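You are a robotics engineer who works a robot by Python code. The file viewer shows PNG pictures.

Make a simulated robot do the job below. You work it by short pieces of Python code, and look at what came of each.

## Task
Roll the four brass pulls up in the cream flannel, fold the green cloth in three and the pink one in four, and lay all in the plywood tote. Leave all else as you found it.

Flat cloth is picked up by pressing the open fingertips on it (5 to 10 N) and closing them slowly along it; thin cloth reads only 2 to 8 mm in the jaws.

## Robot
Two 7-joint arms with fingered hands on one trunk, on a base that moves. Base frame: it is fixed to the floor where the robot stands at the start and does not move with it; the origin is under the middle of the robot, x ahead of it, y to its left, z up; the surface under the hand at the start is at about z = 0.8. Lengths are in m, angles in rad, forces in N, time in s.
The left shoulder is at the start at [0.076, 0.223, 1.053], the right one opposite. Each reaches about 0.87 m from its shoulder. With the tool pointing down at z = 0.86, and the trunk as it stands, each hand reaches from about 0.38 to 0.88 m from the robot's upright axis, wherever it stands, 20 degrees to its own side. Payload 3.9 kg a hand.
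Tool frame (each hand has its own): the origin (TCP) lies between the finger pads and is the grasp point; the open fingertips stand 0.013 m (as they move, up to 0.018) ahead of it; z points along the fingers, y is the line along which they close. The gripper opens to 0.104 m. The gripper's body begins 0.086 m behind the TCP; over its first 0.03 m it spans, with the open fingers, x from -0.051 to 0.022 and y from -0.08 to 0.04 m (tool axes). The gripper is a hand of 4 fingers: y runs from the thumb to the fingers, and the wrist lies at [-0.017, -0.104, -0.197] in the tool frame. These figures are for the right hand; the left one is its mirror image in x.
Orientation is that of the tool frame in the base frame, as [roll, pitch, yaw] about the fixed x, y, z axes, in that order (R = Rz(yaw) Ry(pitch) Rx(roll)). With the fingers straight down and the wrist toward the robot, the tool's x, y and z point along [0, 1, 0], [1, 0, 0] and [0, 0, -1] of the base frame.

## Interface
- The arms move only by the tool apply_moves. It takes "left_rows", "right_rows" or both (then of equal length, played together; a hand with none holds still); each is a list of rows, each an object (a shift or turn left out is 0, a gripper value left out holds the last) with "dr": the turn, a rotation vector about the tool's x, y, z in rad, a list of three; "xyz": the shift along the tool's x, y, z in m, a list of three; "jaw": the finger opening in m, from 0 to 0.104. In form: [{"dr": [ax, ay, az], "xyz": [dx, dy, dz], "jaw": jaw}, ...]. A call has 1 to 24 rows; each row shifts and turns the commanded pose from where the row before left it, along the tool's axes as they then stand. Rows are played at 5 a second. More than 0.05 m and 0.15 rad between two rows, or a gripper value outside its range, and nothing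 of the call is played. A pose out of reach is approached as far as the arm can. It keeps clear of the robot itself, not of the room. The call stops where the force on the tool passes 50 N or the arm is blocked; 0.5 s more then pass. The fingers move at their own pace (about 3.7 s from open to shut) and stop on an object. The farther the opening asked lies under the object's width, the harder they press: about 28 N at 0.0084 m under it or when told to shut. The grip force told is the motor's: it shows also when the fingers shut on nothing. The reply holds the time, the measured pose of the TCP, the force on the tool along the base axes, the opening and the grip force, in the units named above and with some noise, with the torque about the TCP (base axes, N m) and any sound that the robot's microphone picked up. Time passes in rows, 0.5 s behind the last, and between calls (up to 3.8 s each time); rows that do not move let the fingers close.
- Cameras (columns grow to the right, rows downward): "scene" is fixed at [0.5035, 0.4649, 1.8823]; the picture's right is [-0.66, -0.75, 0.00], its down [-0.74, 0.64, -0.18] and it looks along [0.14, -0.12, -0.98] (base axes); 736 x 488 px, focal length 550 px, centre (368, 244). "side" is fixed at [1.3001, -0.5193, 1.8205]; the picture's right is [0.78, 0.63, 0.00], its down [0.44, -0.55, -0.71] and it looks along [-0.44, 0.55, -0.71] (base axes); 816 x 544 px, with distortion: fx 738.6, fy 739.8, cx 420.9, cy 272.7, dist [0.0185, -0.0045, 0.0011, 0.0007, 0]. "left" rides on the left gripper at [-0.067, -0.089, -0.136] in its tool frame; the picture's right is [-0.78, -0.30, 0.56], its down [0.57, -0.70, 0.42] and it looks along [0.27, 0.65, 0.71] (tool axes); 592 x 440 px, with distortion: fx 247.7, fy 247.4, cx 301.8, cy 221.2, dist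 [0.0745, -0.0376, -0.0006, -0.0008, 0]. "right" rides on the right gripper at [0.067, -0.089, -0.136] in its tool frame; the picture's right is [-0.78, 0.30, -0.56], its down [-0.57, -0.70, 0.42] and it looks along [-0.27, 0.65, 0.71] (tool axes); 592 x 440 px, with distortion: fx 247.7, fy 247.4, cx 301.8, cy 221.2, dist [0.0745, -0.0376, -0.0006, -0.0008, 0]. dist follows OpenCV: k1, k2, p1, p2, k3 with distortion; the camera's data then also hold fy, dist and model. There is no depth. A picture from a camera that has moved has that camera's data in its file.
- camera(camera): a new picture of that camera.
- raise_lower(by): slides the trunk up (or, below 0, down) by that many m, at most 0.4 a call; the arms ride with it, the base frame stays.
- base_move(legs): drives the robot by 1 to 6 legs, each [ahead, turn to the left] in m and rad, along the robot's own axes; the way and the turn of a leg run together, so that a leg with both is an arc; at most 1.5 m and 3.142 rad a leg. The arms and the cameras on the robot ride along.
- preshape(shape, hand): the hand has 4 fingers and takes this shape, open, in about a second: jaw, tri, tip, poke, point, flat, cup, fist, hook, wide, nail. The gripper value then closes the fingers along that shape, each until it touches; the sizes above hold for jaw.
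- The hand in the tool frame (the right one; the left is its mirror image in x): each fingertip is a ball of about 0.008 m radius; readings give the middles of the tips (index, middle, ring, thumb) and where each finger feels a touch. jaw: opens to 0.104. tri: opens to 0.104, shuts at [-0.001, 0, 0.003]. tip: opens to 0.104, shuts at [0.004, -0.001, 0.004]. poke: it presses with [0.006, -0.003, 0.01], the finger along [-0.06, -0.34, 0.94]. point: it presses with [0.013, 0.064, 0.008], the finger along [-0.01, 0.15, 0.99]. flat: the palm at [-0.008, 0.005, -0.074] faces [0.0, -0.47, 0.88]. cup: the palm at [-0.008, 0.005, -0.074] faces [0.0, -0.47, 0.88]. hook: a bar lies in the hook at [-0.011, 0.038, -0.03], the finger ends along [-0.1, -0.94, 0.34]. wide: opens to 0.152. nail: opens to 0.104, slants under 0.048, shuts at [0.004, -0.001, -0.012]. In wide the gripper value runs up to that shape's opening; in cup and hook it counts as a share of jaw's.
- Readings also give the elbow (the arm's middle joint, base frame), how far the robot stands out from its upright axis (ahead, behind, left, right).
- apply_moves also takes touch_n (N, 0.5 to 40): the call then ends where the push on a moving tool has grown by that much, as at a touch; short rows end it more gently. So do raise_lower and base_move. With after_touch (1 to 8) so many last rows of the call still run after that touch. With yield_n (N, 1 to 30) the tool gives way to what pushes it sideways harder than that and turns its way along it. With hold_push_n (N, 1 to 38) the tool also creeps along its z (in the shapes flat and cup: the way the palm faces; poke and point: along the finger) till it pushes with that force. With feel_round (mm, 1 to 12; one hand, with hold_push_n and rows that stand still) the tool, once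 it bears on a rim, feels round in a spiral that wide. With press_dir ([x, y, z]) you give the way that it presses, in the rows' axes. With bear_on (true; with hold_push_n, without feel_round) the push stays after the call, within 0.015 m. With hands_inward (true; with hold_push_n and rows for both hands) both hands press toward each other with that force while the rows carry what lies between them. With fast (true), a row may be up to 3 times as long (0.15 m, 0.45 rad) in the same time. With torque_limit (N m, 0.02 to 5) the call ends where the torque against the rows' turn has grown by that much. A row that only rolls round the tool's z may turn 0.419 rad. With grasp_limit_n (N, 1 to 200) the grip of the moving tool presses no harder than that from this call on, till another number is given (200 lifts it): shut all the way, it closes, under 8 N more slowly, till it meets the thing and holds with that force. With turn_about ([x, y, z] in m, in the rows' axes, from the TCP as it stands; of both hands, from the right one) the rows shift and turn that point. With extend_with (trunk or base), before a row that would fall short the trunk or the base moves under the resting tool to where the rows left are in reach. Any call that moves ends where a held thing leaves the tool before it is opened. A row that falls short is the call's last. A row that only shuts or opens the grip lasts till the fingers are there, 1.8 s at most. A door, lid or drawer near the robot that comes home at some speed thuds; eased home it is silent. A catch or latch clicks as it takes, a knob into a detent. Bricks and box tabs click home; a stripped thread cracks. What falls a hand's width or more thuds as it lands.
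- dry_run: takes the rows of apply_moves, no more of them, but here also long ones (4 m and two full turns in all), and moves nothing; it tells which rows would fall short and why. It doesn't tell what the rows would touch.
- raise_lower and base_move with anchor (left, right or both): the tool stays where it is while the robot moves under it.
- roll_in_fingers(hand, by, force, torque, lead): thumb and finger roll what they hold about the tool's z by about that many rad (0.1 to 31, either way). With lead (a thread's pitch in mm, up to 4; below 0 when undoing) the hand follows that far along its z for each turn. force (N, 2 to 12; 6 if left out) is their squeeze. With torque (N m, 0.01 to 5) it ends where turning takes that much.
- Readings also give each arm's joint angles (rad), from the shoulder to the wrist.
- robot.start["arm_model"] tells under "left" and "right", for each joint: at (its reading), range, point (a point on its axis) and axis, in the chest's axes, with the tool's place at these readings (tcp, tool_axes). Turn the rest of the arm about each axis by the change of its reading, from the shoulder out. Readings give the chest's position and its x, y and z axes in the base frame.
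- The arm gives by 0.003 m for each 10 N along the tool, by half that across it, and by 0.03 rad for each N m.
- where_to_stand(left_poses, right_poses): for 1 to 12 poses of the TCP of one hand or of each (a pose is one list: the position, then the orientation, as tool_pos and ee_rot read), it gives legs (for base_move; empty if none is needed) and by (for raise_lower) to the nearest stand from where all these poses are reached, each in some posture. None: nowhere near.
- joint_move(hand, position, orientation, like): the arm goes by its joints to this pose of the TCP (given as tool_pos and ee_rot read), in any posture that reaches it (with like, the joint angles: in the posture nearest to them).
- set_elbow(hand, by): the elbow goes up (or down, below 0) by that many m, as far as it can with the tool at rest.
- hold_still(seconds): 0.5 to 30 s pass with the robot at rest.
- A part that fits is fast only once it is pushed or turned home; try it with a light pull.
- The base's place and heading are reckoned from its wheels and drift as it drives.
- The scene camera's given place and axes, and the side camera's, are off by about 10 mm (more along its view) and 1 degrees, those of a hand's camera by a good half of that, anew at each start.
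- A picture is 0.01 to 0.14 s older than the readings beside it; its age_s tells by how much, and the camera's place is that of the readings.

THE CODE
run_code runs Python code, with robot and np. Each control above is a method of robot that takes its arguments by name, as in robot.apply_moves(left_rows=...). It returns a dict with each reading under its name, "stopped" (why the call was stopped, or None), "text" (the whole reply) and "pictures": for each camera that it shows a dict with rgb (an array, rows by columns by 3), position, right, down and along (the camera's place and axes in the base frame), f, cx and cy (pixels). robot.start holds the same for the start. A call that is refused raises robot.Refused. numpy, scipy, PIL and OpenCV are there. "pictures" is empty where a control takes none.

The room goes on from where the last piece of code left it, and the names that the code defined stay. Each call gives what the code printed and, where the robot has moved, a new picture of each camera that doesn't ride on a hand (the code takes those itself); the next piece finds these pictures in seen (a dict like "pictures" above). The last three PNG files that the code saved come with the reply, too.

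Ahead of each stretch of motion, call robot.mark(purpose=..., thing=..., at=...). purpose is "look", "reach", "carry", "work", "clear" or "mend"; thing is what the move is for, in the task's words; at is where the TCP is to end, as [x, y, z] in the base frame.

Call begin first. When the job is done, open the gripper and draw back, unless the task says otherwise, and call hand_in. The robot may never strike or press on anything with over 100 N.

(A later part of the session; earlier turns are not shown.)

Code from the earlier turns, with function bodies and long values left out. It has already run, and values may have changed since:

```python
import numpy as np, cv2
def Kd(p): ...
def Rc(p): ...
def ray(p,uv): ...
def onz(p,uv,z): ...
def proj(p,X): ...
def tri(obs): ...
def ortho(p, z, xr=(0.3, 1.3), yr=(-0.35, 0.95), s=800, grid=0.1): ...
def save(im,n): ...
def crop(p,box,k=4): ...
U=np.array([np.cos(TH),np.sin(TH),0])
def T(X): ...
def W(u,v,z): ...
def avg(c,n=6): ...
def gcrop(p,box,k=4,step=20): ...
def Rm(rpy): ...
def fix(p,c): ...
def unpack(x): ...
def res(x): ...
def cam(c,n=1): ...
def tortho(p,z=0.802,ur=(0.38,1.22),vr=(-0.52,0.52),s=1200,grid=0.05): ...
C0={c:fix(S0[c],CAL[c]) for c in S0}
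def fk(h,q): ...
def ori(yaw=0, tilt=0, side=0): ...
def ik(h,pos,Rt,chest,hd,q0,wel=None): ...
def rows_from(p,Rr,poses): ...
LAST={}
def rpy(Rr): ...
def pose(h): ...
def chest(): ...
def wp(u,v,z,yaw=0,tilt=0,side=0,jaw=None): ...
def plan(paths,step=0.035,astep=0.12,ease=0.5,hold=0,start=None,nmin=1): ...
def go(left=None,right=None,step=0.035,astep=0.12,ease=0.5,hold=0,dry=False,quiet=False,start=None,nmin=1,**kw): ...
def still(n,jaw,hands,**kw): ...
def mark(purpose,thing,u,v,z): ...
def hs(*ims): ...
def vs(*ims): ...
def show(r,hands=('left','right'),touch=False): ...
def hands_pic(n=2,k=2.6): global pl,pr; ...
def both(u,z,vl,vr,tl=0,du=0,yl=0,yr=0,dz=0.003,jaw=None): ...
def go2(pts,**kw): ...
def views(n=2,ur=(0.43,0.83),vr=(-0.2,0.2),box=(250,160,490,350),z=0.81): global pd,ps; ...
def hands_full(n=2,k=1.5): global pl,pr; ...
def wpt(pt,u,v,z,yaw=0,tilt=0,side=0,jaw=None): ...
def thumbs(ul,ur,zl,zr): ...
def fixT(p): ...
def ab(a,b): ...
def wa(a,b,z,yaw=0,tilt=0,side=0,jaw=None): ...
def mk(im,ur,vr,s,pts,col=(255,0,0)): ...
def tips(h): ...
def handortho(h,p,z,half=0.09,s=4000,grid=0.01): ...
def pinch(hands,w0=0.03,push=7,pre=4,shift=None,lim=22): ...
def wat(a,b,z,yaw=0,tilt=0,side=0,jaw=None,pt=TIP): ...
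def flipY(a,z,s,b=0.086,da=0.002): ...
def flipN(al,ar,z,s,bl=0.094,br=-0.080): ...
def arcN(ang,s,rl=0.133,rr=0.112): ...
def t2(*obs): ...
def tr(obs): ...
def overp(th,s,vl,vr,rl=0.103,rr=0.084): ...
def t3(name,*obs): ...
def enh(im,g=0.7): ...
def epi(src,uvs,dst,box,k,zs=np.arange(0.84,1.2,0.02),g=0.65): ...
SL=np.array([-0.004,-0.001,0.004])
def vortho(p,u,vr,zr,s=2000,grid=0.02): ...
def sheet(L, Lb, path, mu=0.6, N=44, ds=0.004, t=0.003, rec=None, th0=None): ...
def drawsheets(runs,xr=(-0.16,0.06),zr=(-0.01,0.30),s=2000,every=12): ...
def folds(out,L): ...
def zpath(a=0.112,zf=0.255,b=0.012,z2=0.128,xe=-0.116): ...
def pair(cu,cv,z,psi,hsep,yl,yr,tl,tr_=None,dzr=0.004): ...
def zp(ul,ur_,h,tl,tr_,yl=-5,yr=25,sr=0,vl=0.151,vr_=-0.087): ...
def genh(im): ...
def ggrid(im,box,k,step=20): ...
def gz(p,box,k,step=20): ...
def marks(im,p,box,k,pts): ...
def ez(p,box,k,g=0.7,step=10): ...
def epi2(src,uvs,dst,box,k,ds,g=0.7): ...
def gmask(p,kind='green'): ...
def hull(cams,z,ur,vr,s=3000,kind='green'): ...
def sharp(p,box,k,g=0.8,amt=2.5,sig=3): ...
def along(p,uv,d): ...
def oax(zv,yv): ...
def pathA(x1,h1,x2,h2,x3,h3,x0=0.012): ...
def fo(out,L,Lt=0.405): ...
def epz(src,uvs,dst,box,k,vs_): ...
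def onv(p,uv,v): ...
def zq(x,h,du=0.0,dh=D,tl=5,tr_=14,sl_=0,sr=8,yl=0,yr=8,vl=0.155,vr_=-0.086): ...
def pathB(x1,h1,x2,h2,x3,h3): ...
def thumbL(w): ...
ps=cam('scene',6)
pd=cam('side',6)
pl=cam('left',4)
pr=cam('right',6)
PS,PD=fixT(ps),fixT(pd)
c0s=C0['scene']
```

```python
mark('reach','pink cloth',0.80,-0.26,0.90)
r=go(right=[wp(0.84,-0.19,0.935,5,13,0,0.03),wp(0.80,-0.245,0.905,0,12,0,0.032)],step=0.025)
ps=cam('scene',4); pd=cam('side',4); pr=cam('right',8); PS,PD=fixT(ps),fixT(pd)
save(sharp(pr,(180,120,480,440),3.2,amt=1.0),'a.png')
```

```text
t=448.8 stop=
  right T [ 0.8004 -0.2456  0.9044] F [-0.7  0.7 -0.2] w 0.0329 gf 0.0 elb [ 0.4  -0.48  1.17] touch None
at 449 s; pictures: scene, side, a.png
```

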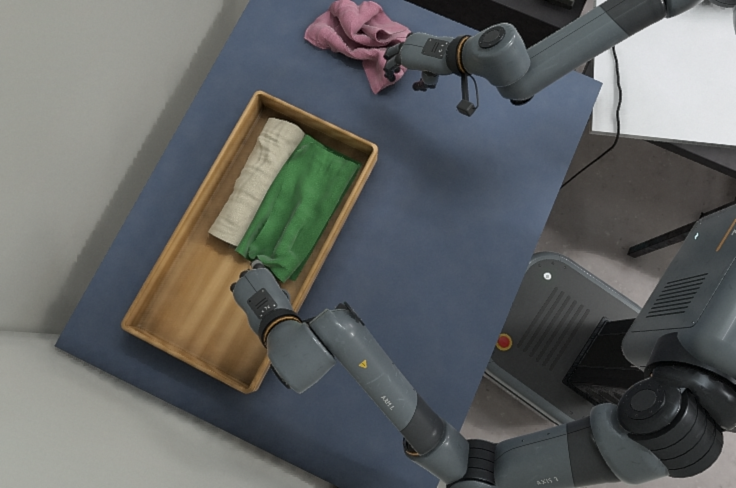

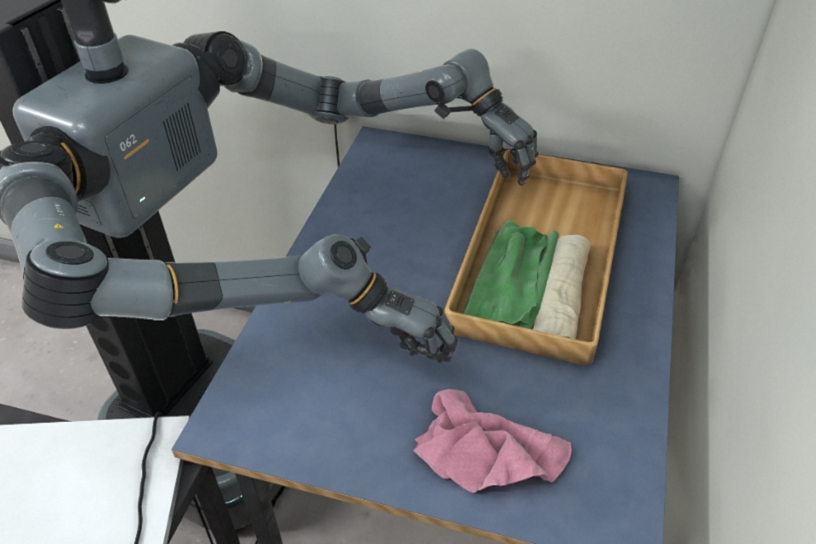

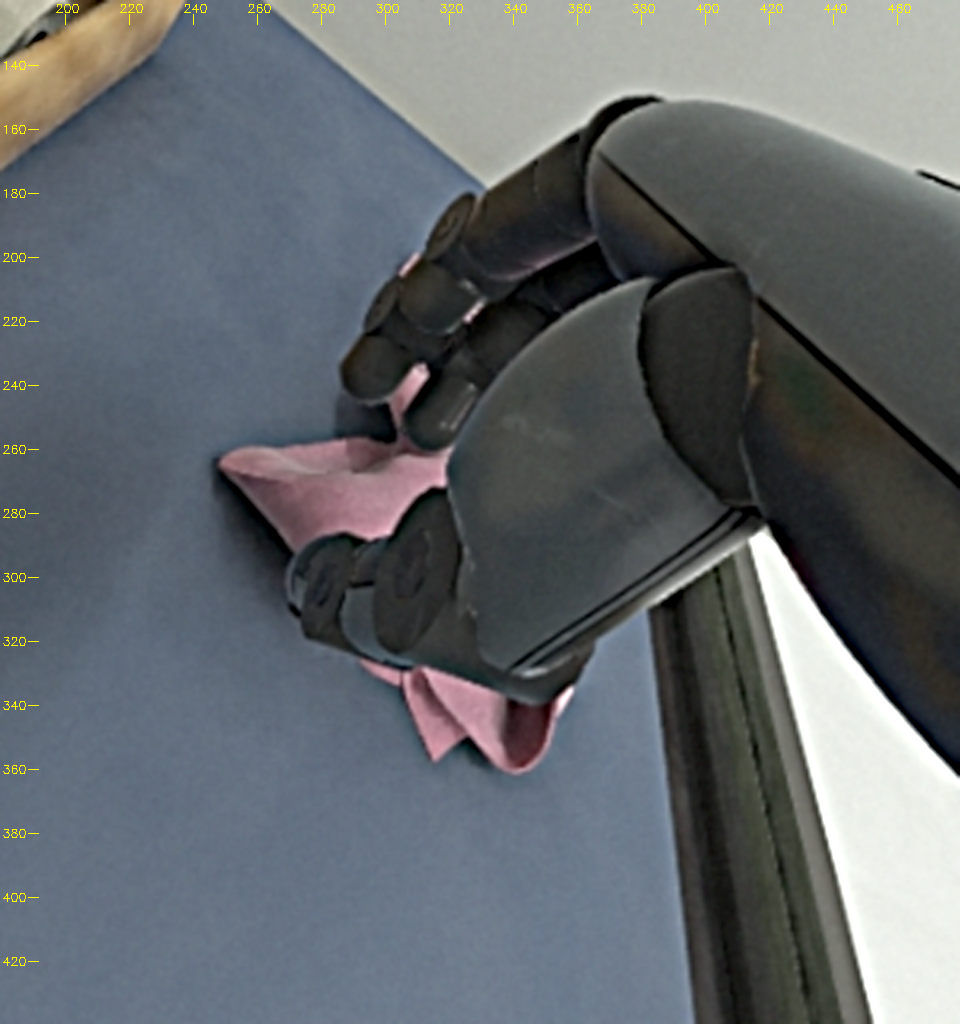

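```python
save(hs(ez(pr,(235,240,325,310),10,0.6),sharp(ps,(350,50,410,105),12.7,amt=1.2)),'a.png')
t3('tip',(pr,(248,264)),(PS,(375,94)))
t3('tip',(pr,(248,264)),(PD,(462,391)))
t3('far end',(pr,(290,256.5)),(PS,(362,62)))
t3('tip2',(pr,(316,358)),(PD,(414,439)))
t3('fold2',(pr,(341,361)),(PD,(413,450)))
ds=np.arange(0.24,0.36,0.02)
save(hs(epi2(pr,[(248,264),(260,278),(272,292),(265,259),(290,256.5),(280,268)],PD,(420,375,490,425),12,ds),epi2(pr,[(248,264),(260,278),(272,292),(265,259),(290,256.5),(280,268)],PS,(350,50,410,100),12,ds)),'b.png')
```

```text
tip [ 0.8596 -0.2402  0.8034] [0.0001 0.0001]
tip [ 0.8603 -0.2398  0.8035] [0.0007 0.0007]
far end [ 0.9168 -0.2942  0.7934] [0.0036 0.0036]
tip2 [ 0.8085 -0.3492  0.7996] [0.0002 0.0002]
fold2 [ 0.8142 -0.3748  0.8093] [0.0004 0.0004]
at 449 s; pictures: a.png, b.png
```

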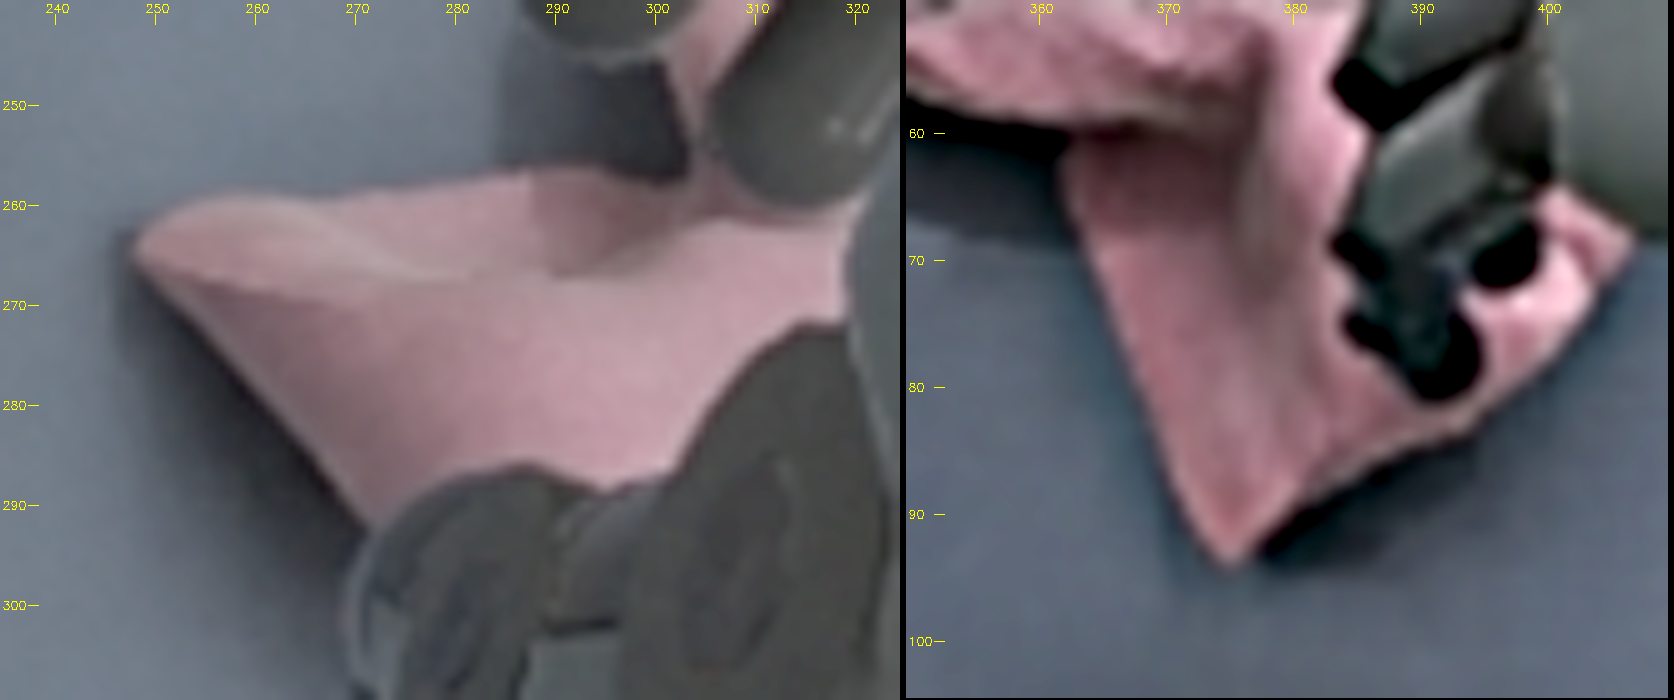

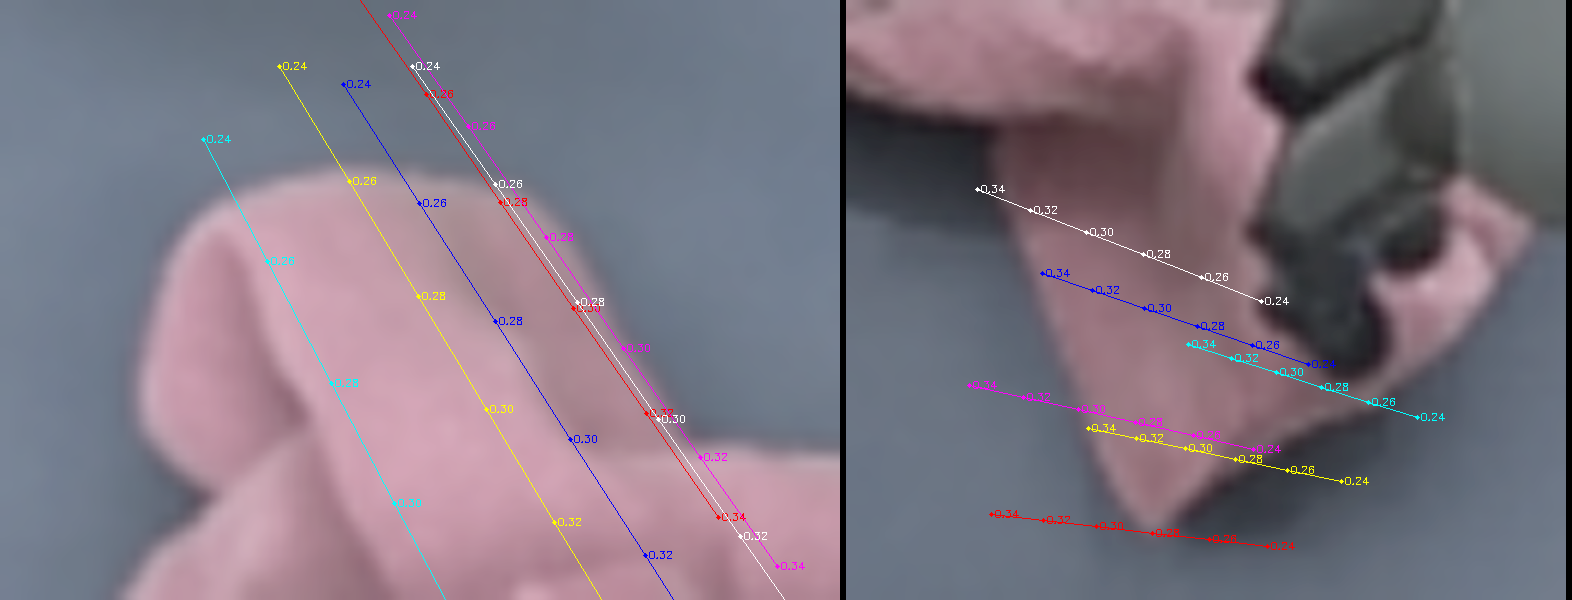

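```python
for uv,ds_ in [((254,271),(0.272,0.278)),((260,278),(0.265,0.272)),((272,292),(0.252,0.258)),((265,259),(0.30,0.305)),((262,268),(0.27,0.28)),((280,268),(0.27,0.28))]:
    print(uv,[along(pr,uv,d).round(4).tolist() for d in ds_])
print([T(onz(PS,uv,z)).round(4).tolist() for uv,z in [((380,89),0.81),((386,85),0.815),((393,83),0.82),((371,88),0.803),((368,78),0.802)]])
print(tips('right'),LAST['right_fingertips'])
```

```text
(254, 271) [[0.8513, -0.2478, 0.8095], [0.8549, -0.2491, 0.8049]]
(260, 278) [[0.8436, -0.255, 0.8149], [0.8477, -0.2568, 0.8095]]
(272, 292) [[0.8289, -0.2679, 0.8258], [0.8323, -0.2699, 0.8212]]
(265, 259) [[0.8816, -0.257, 0.8001], [0.8848, -0.2581, 0.7964]]
(262, 268) [[0.8547, -0.2525, 0.8163], [0.8608, -0.2549, 0.8088]]
(280, 268) [[0.8594, -0.2679, 0.8261], [0.8658, -0.2709, 0.8189]]
[[0.8537, -0.2515, 0.81], [0.8454, -0.2625, 0.815], [0.8335, -0.2703, 0.82], [0.8729, -0.2487, 0.803], [0.8883, -0.2667, 0.802]]
[[ 0.8248 -0.2372  0.9053]
 [ 0.8245 -0.2566  0.9052]
 [ 0.7826 -0.2764  0.956 ]
 [ 0.7767 -0.2463  0.8964]] [[0.0084, 0.024, 0.0042], [-0.011, 0.0237, 0.0041], [-0.0305, -0.0068, -0.0543], [-0.0007, -0.0248, 0.0029]]
at 449 s; pictures: none, as the robot has not moved
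```

```python
mark('reach','pink cloth',0.859,-0.257,0.815)
r=go(right=[wp(0.845,-0.254,0.862,0,7,0,0.036),wp(0.859,-0.257,0.835,0,4,0,0.036),wp(0.859,-0.257,0.8165,0,4,0,0.036)],step=0.016)
pr0=cam('right',2)
r=pinch(('right',),w0=0.036,push=5,pre=3,lim=16)
pr=cam('right',3); pd=cam('side',3)
save(hs(ez(pr0,(220,190,370,340),4,0.7,20),ez(pr,(220,190,370,340),4,0.7,20),ez(pd,(410,350,510,450),6)),'a.png')
```

```text
t=450.8 stop=
  right T [ 0.8593 -0.2566  0.8173] F [-0.8  0.7 -0.2] w 0.0363 gf 0.1 elb [ 0.44 -0.42  1.13] touch None
t=455.3 stop=
  right T [ 0.8592 -0.2562  0.815 ] F [-0.6  0.6  4.6] w 0.0 gf 16.0 elb [ 0.45 -0.42  1.13] touch ---x
at 455 s; pictures: scene, side, a.png
```

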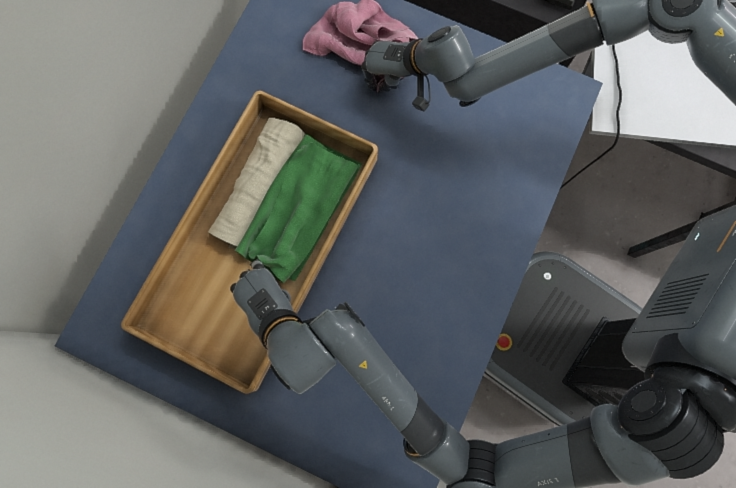

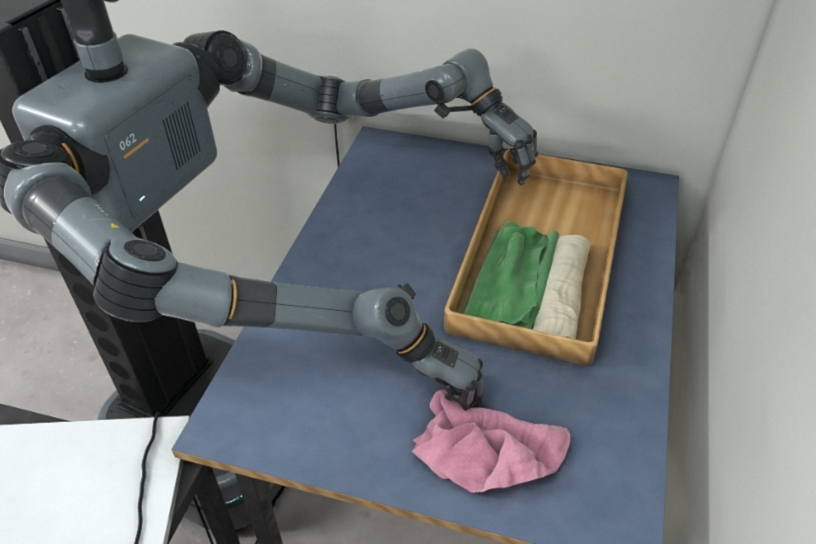

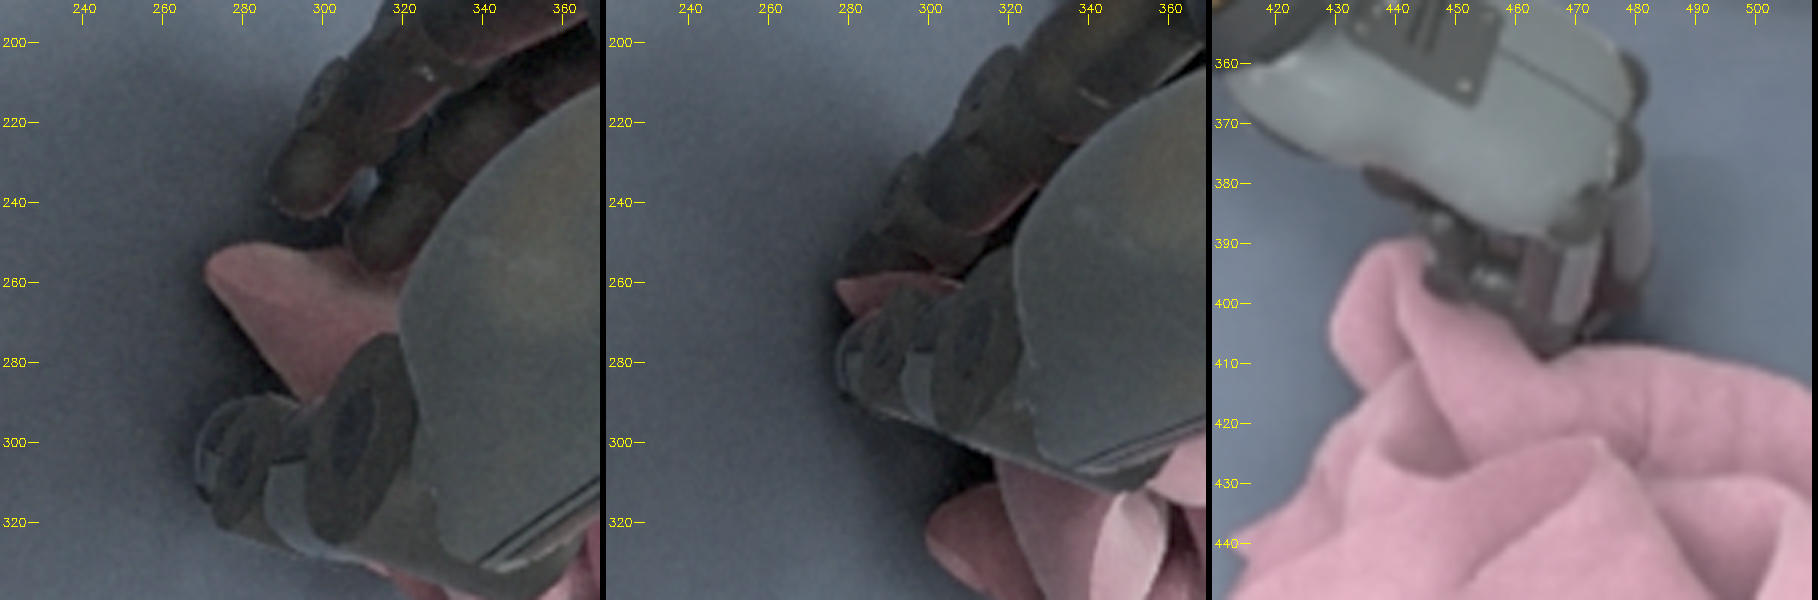

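```python
mark('carry','pink cloth',0.70,-0.20,1.30)
r=show(robot.raise_lower(by=0.10))
pr=cam('right',1); n=gmask(pr,'pink')[240:300,265:320].sum(); print('pink px at pinch',n)
save(ez(pr,(150,150,450,440),2.5,0.7,20),'a.png')
R=[wp(0.82,-0.265,1.03,0,6,0),wp(0.75,-0.24,1.18,0,8,0),wp(0.70,-0.20,1.30,0,8,0)]
L=[wp(0.82,0.16,1.04,-24,10,-15,0.03),wp(0.77,0.08,1.06,-22,8,-35,0.032),wp(0.73,0.0,1.075,-20,6,-52,0.034)]
r=go(left=L,right=R,dry=True)
if 'every row' in r['text'] and n>60:
    r=go(left=L,right=R,step=0.03)
```

```text
t=457.0 stop=
  left T [0.8506 0.2104 1.0238] F [-0.1  0.4 -0.3] w 0.0296 gf 0.1 elb [0.41 0.34 1.05] touch None
  right T [ 0.8593 -0.2569  0.9111] F [-0.9  0.3  0.3] w 0.0 gf 15.6 elb [ 0.45 -0.42  1.23] touch None
pink px at pinch 223
DRY 15 rows: every row is in reach
left fingertips at the last pose, as now bent (base frame): [[0.695, 0.274, 1.083], [0.666, 0.324, 1.096], [0.662, 0.342, 1.085], [0.651, 0.278, 1.072]]
right fingertips at the last pose, as now bent (base frame): [[0.726, 0.095, 1.297], [0.731, 0.078, 1.297], [0.723, 0.053, 1.364], [0.715, 0.083, 1.297]]
t=461.0 stop=
  left T [ 0.7291 -0.0002  1.0766] F [ 2.4 -0.7 -0.6] w 0.034 gf 0.1 elb [0.39 0.27 0.99] touch None
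  right T [ 0.6995 -0.1994  1.3013] F [-0.5  0.1  0.2] w 0.0 gf 15.6 elb [ 0.33 -0.47  1.41] touch None
at 461 s; pictures: scene, side, a.png
```

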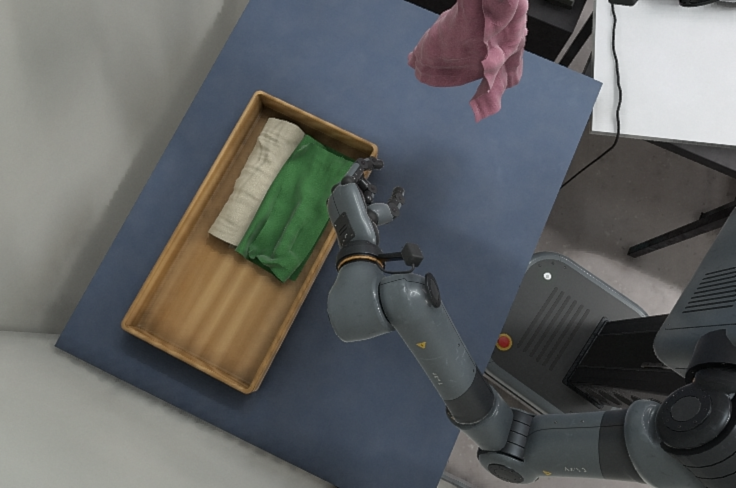

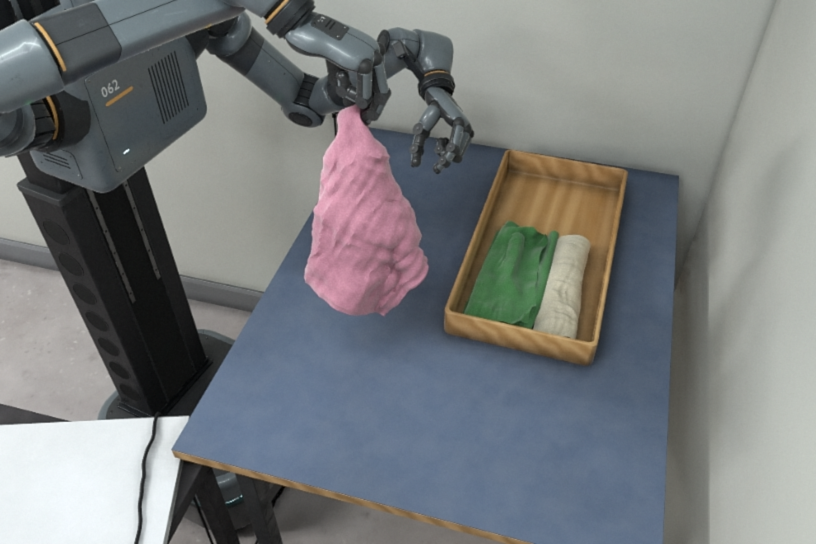

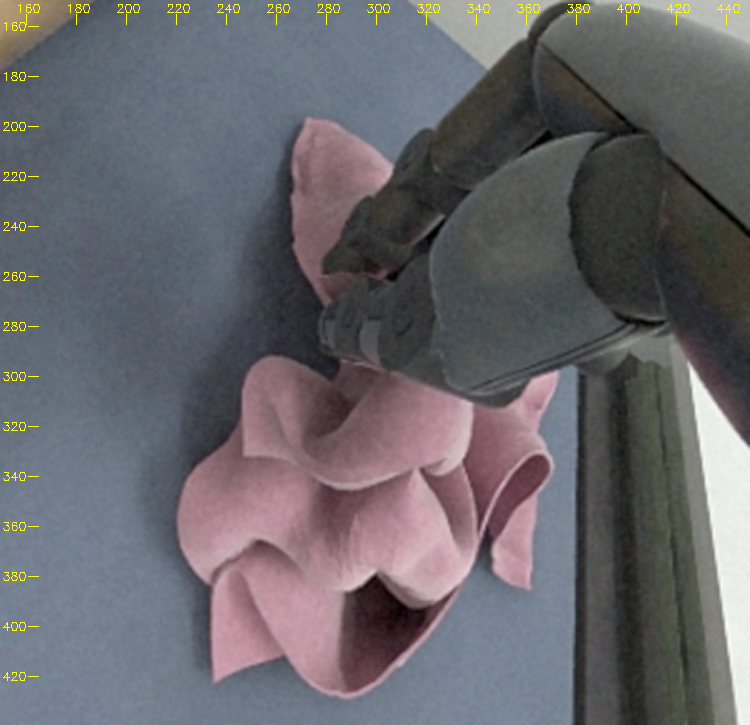

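```python
ps=cam('scene',3); pd=cam('side',4); pl=cam('left',4); pr=cam('right',4); PS,PD=fixT(ps),fixT(pd)
save(hs(sharp(pd,(310,80,460,400),2.8,amt=1.0),sharp(pl,(200,0,592,440),2.036,amt=1.0)),'a.png')
save(hs(ez(ps,(340,0,560,220),3.2,0.8,20),ez(pr,(130,180,430,440),2.7,0.7,20)),'b.png')
```

```text
at 462 s; pictures: a.png, b.png
```

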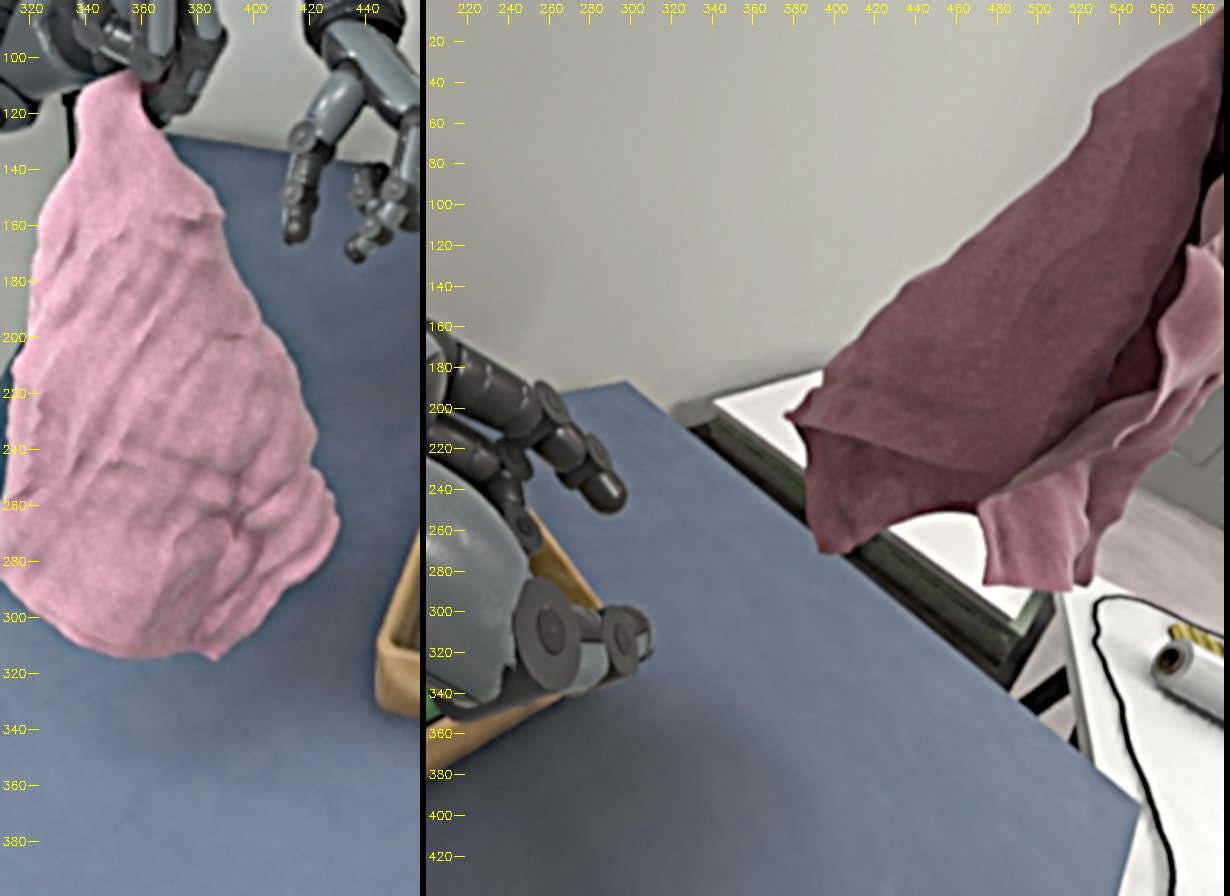

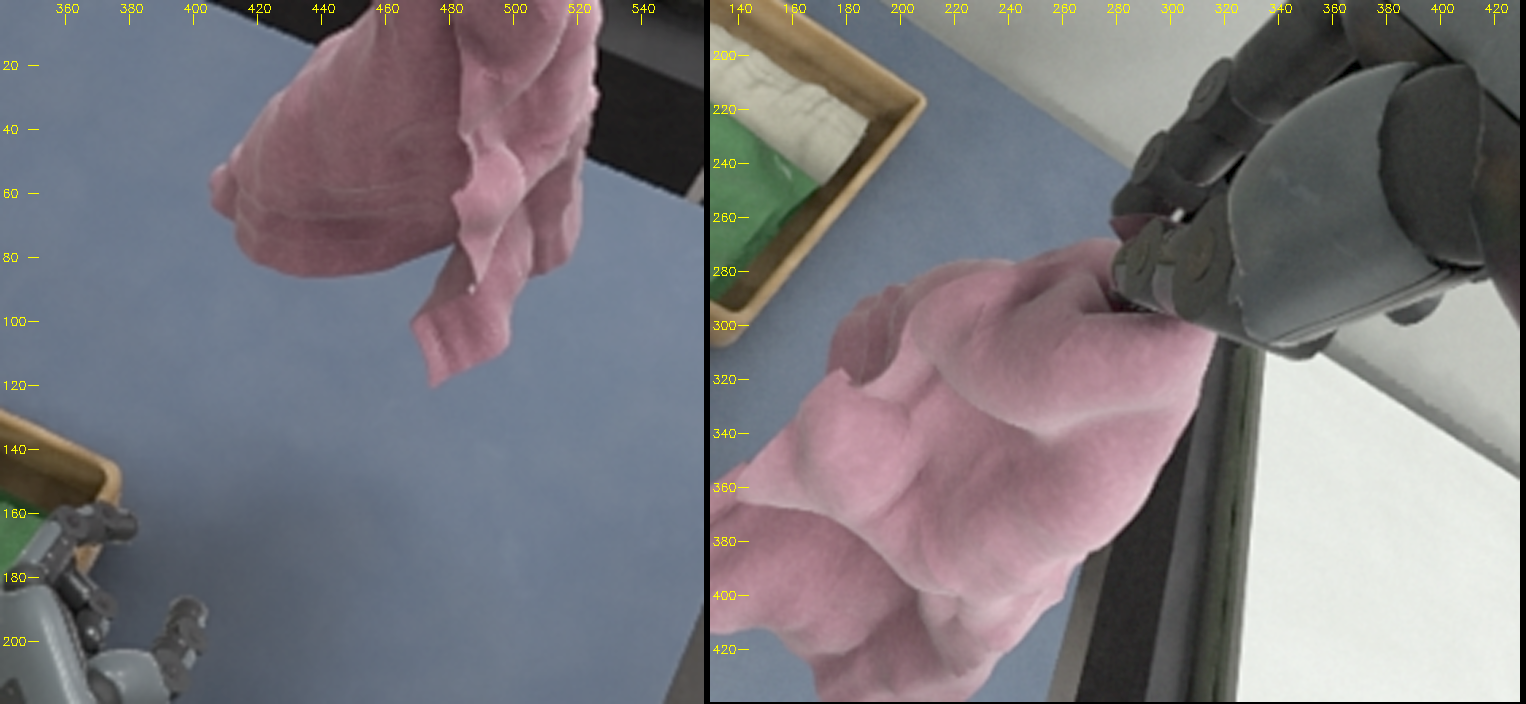

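```python
ps=cam('scene',5); pd=cam('side',5); pl=cam('left',6); pr=cam('right',5); PS,PD=fixT(ps),fixT(pd)
save(hs(sharp(pl,(360,90,592,310),4,amt=1.0,g=0.65),sharp(ps,(395,0,535,130),6.77,amt=1.0,g=0.7)),'a.png')
uvs=[(377,204),(400,272),(475,287),(472,247),(526,288),(574,119),(537,219)]
ds=np.arange(0.26,0.52,0.04)
save(hs(epi2(pl,uvs,PS,(395,0,535,130),6,ds),epi2(pl,uvs,PD,(290,170,450,330),4.875,ds)),'b.png')
print(T(pl['position']))
```

```text
[0.6558 0.0881 1.2054]
at 462 s; pictures: a.png, b.png
```

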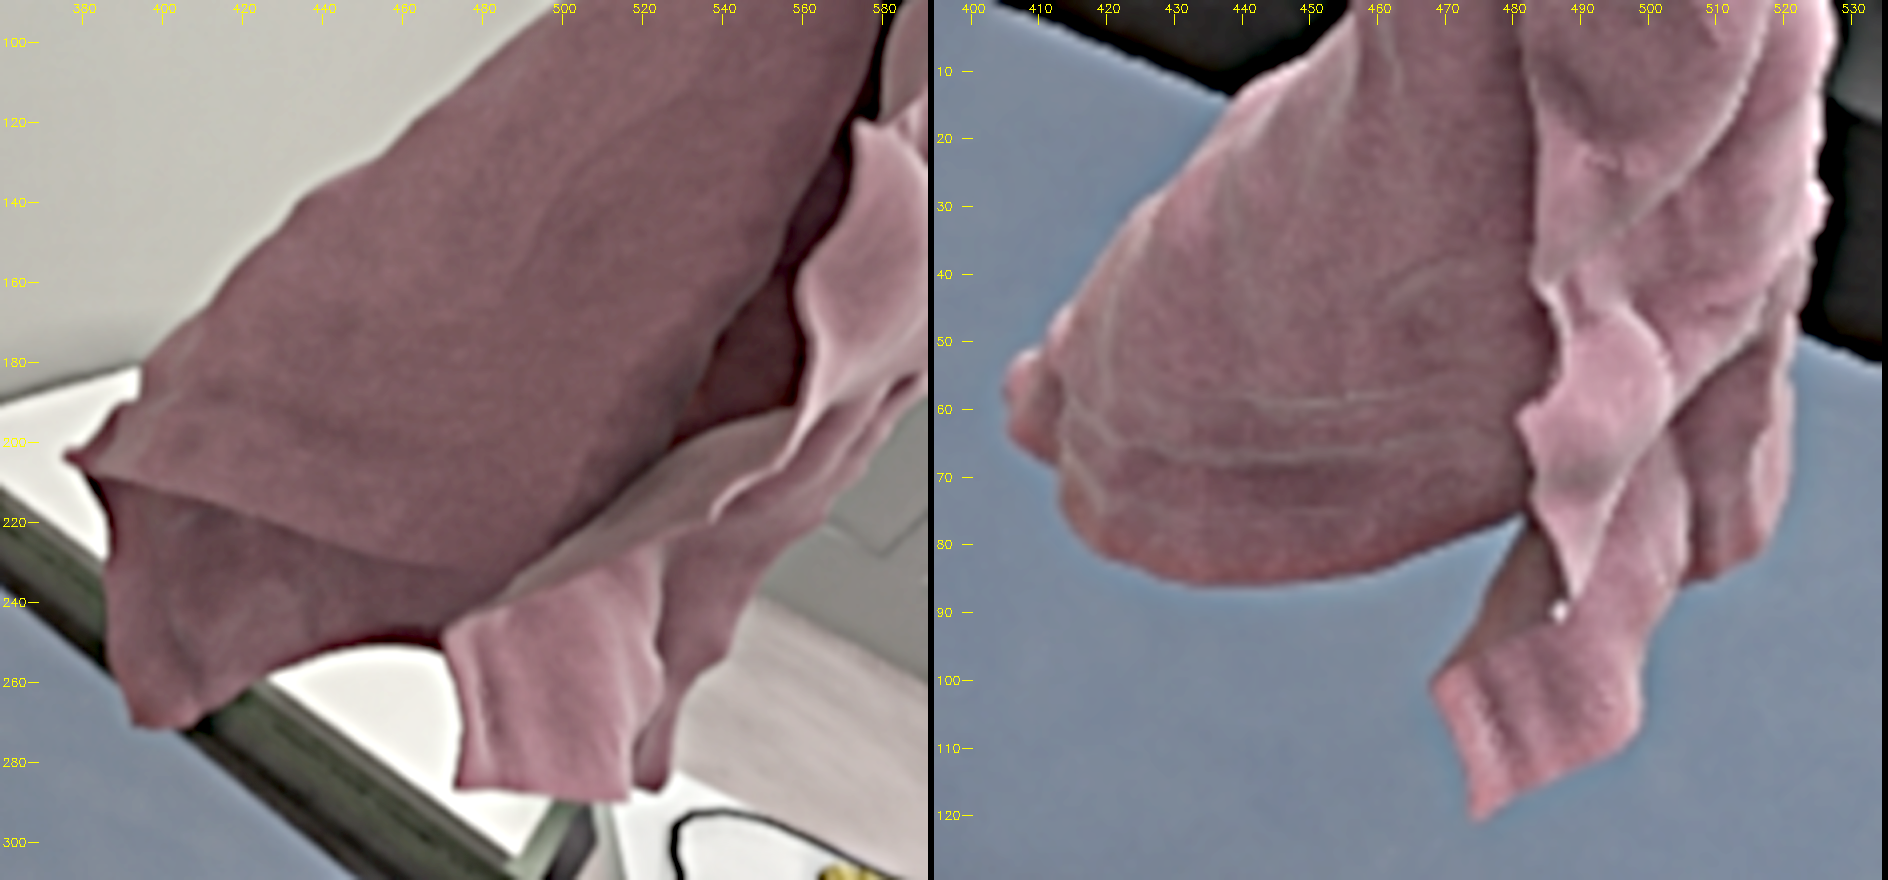

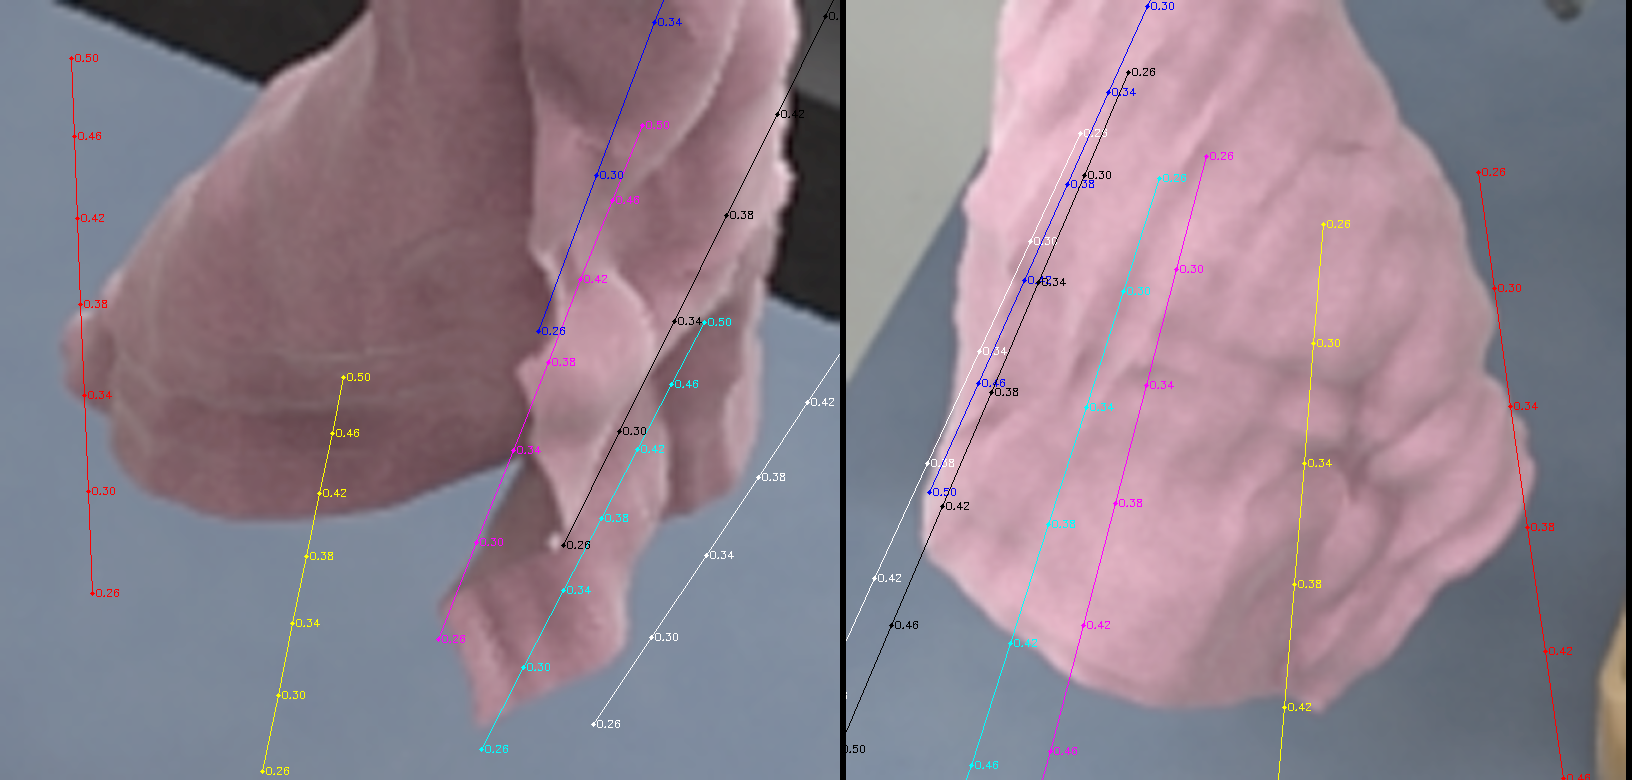

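```python
pin=T(pose('right')[0])
for n,obs in [('N',((pl,(473.5,287)),(PS,(474.5,121)))),('N-up',((pl,(471,247)),(PS,(468,101)))),('N-side',((pl,(517,290)),(PS,(498,109)))),('kink',((pl,(537,219)),(PS,(489,88)))),('kink2',((pl,(573,119)),(PS,(484,40)))),
   ('F',((pl,(376,204)),(PS,(405,58)),(PD,(431,266)))),('B',((pl,(393,271)),(PD,(386,315)))),('fold',((pl,(524,288)),(PS,(516,82))))]:
    X=t3(n,*obs); print('    dist from pinch',np.linalg.norm(X-pin).round(3))
ur,vr=(0.56,0.86),(-0.34,-0.08)
save(hs(*[hull([pl,PS,PD],z,ur,vr,1500,'pink') for z in (1.16,1.08,1.03,0.98)]),'a.png')
save(sharp(pr,(60,250,330,440),4,amt=1.0,g=0.75),'b.png')
```

```text
N [ 0.6498 -0.1451  1.0724] [0.001 0.001]
    dist from pinch 0.24
N-up [ 0.6714 -0.1594  1.0949] [0.0008 0.0008]
    dist from pinch 0.212
N-side [ 0.6256 -0.1758  1.0777] [0.0006 0.0006]
    dist from pinch 0.237
kink [ 0.6517 -0.1679  1.1386] [0.0004 0.0004]
    dist from pinch 0.172
kink2 [ 0.6813 -0.1908  1.2049] [0.0033 0.0033]
    dist from pinch 0.098
F [ 0.7932 -0.2077  1.0499] [0.0026 0.0015 0.0012]
    dist from pinch 0.268
B [ 0.7309 -0.2414  0.9568] [0.0005 0.0005]
    dist from pinch 0.348
fold [ 0.616  -0.2442  1.0512] [0.0014 0.0014]
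    dist from pinch 0.267
at 462 s; pictures: a.png, b.png
```

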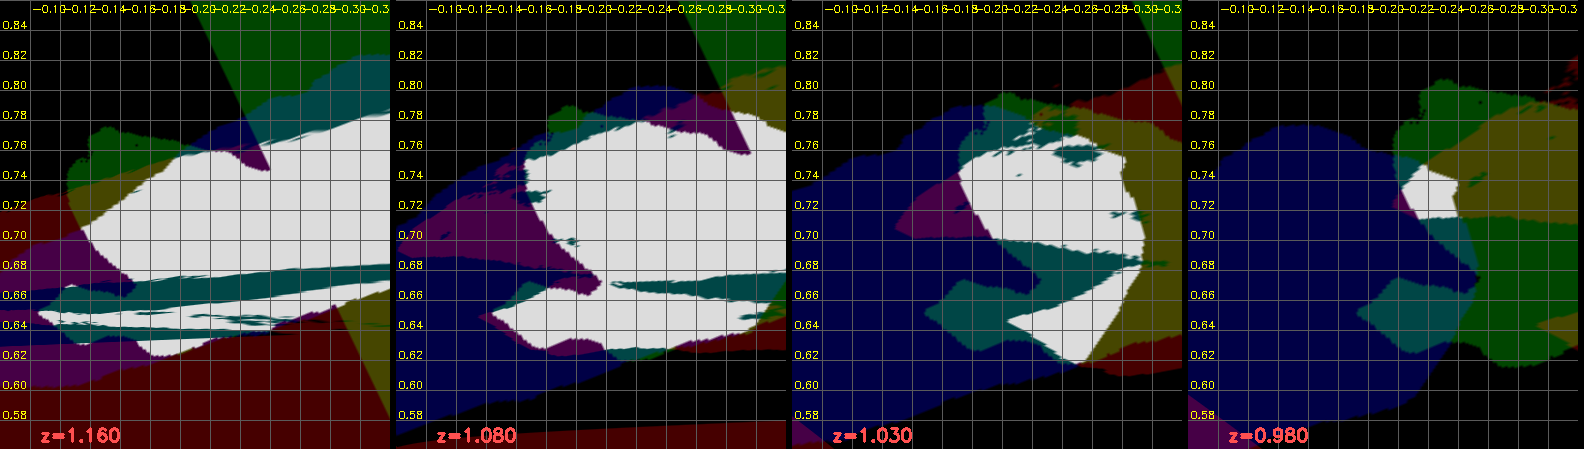

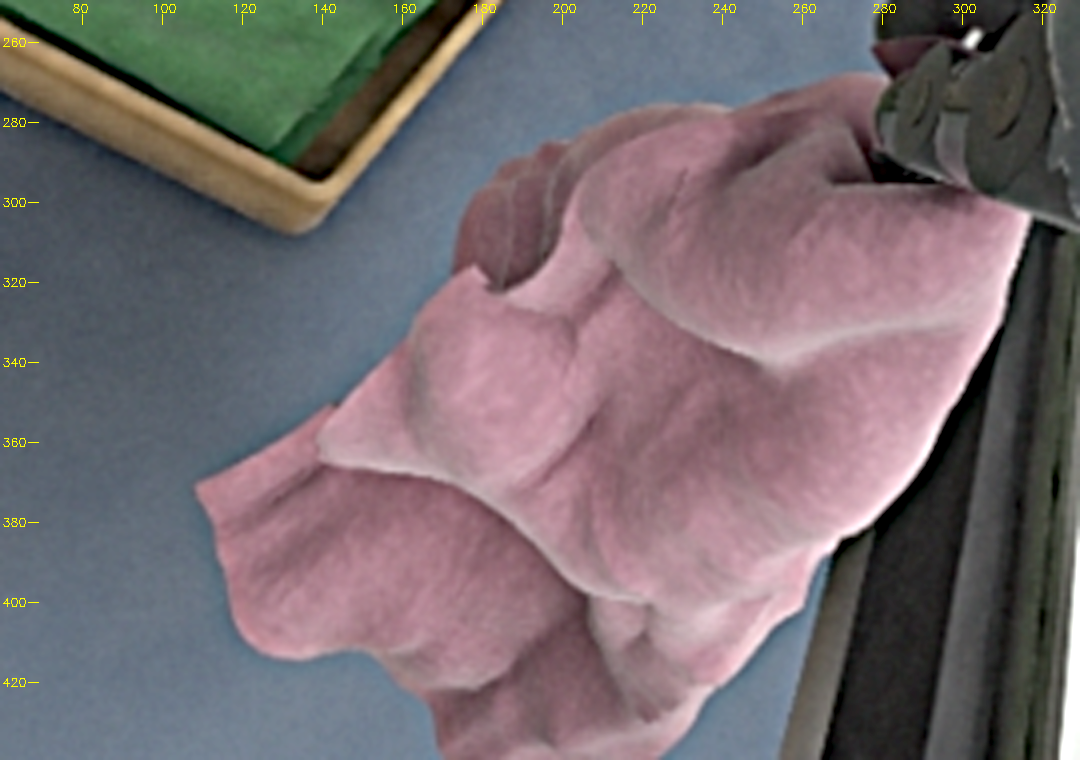

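```python
LG=oax((0.1,-0.97,0.15),(0.62,-0.05,-0.78))
print('SL',SL)
def atpt(pt,X,Rr,jaw=None): return (W(*X)-Rr@np.array(pt),Rr,jaw)
tgt=np.array([0.650,-0.162,1.083])
P=[atpt(SL,tgt-np.array([0.1,-0.97,0.15])*0.05,LG,0.034)]
r=go(left=P,dry=True)
if 'every row' in r['text']:
    mark('reach','pink cloth',*tgt)
    r=go(left=P,step=0.025)
    ps=cam('scene',3); pl=cam('left',4); pr=cam('right',4); PS=fixT(ps)
    tp=tips('left'); pts={'i':tp[0],'t':tp[3],'g':tgt,'N':(0.6498,-0.1451,1.0724)}
    b1=(230,170,430,370); b2=(430,60,530,160); b3=(30,290,180,440)
    save(hs(marks(ez(pl,b1,3,0.7,20),pl,b1,3,pts),marks(ez(ps,b2,6),PS,b2,6,pts),marks(ez(pr,b3,4,0.8,20),pr,b3,4,pts)),'a.png')
```

```text
SL [-0.004 -0.001  0.004]
DRY 14 rows: every row is in reach
left fingertips at the last pose, as now bent (base frame): [[0.657, 0.151, 1.059], [0.604, 0.181, 1.06], [0.586, 0.178, 1.051], [0.621, 0.139, 1.092]]
t=465.5 stop=
  left T [ 0.6423 -0.111   1.0718] F [ 2.3  1.  -1.5] w 0.034 gf 0.1 elb [0.27 0.21 0.93] touch None
at 466 s; pictures: scene, side, a.png
```

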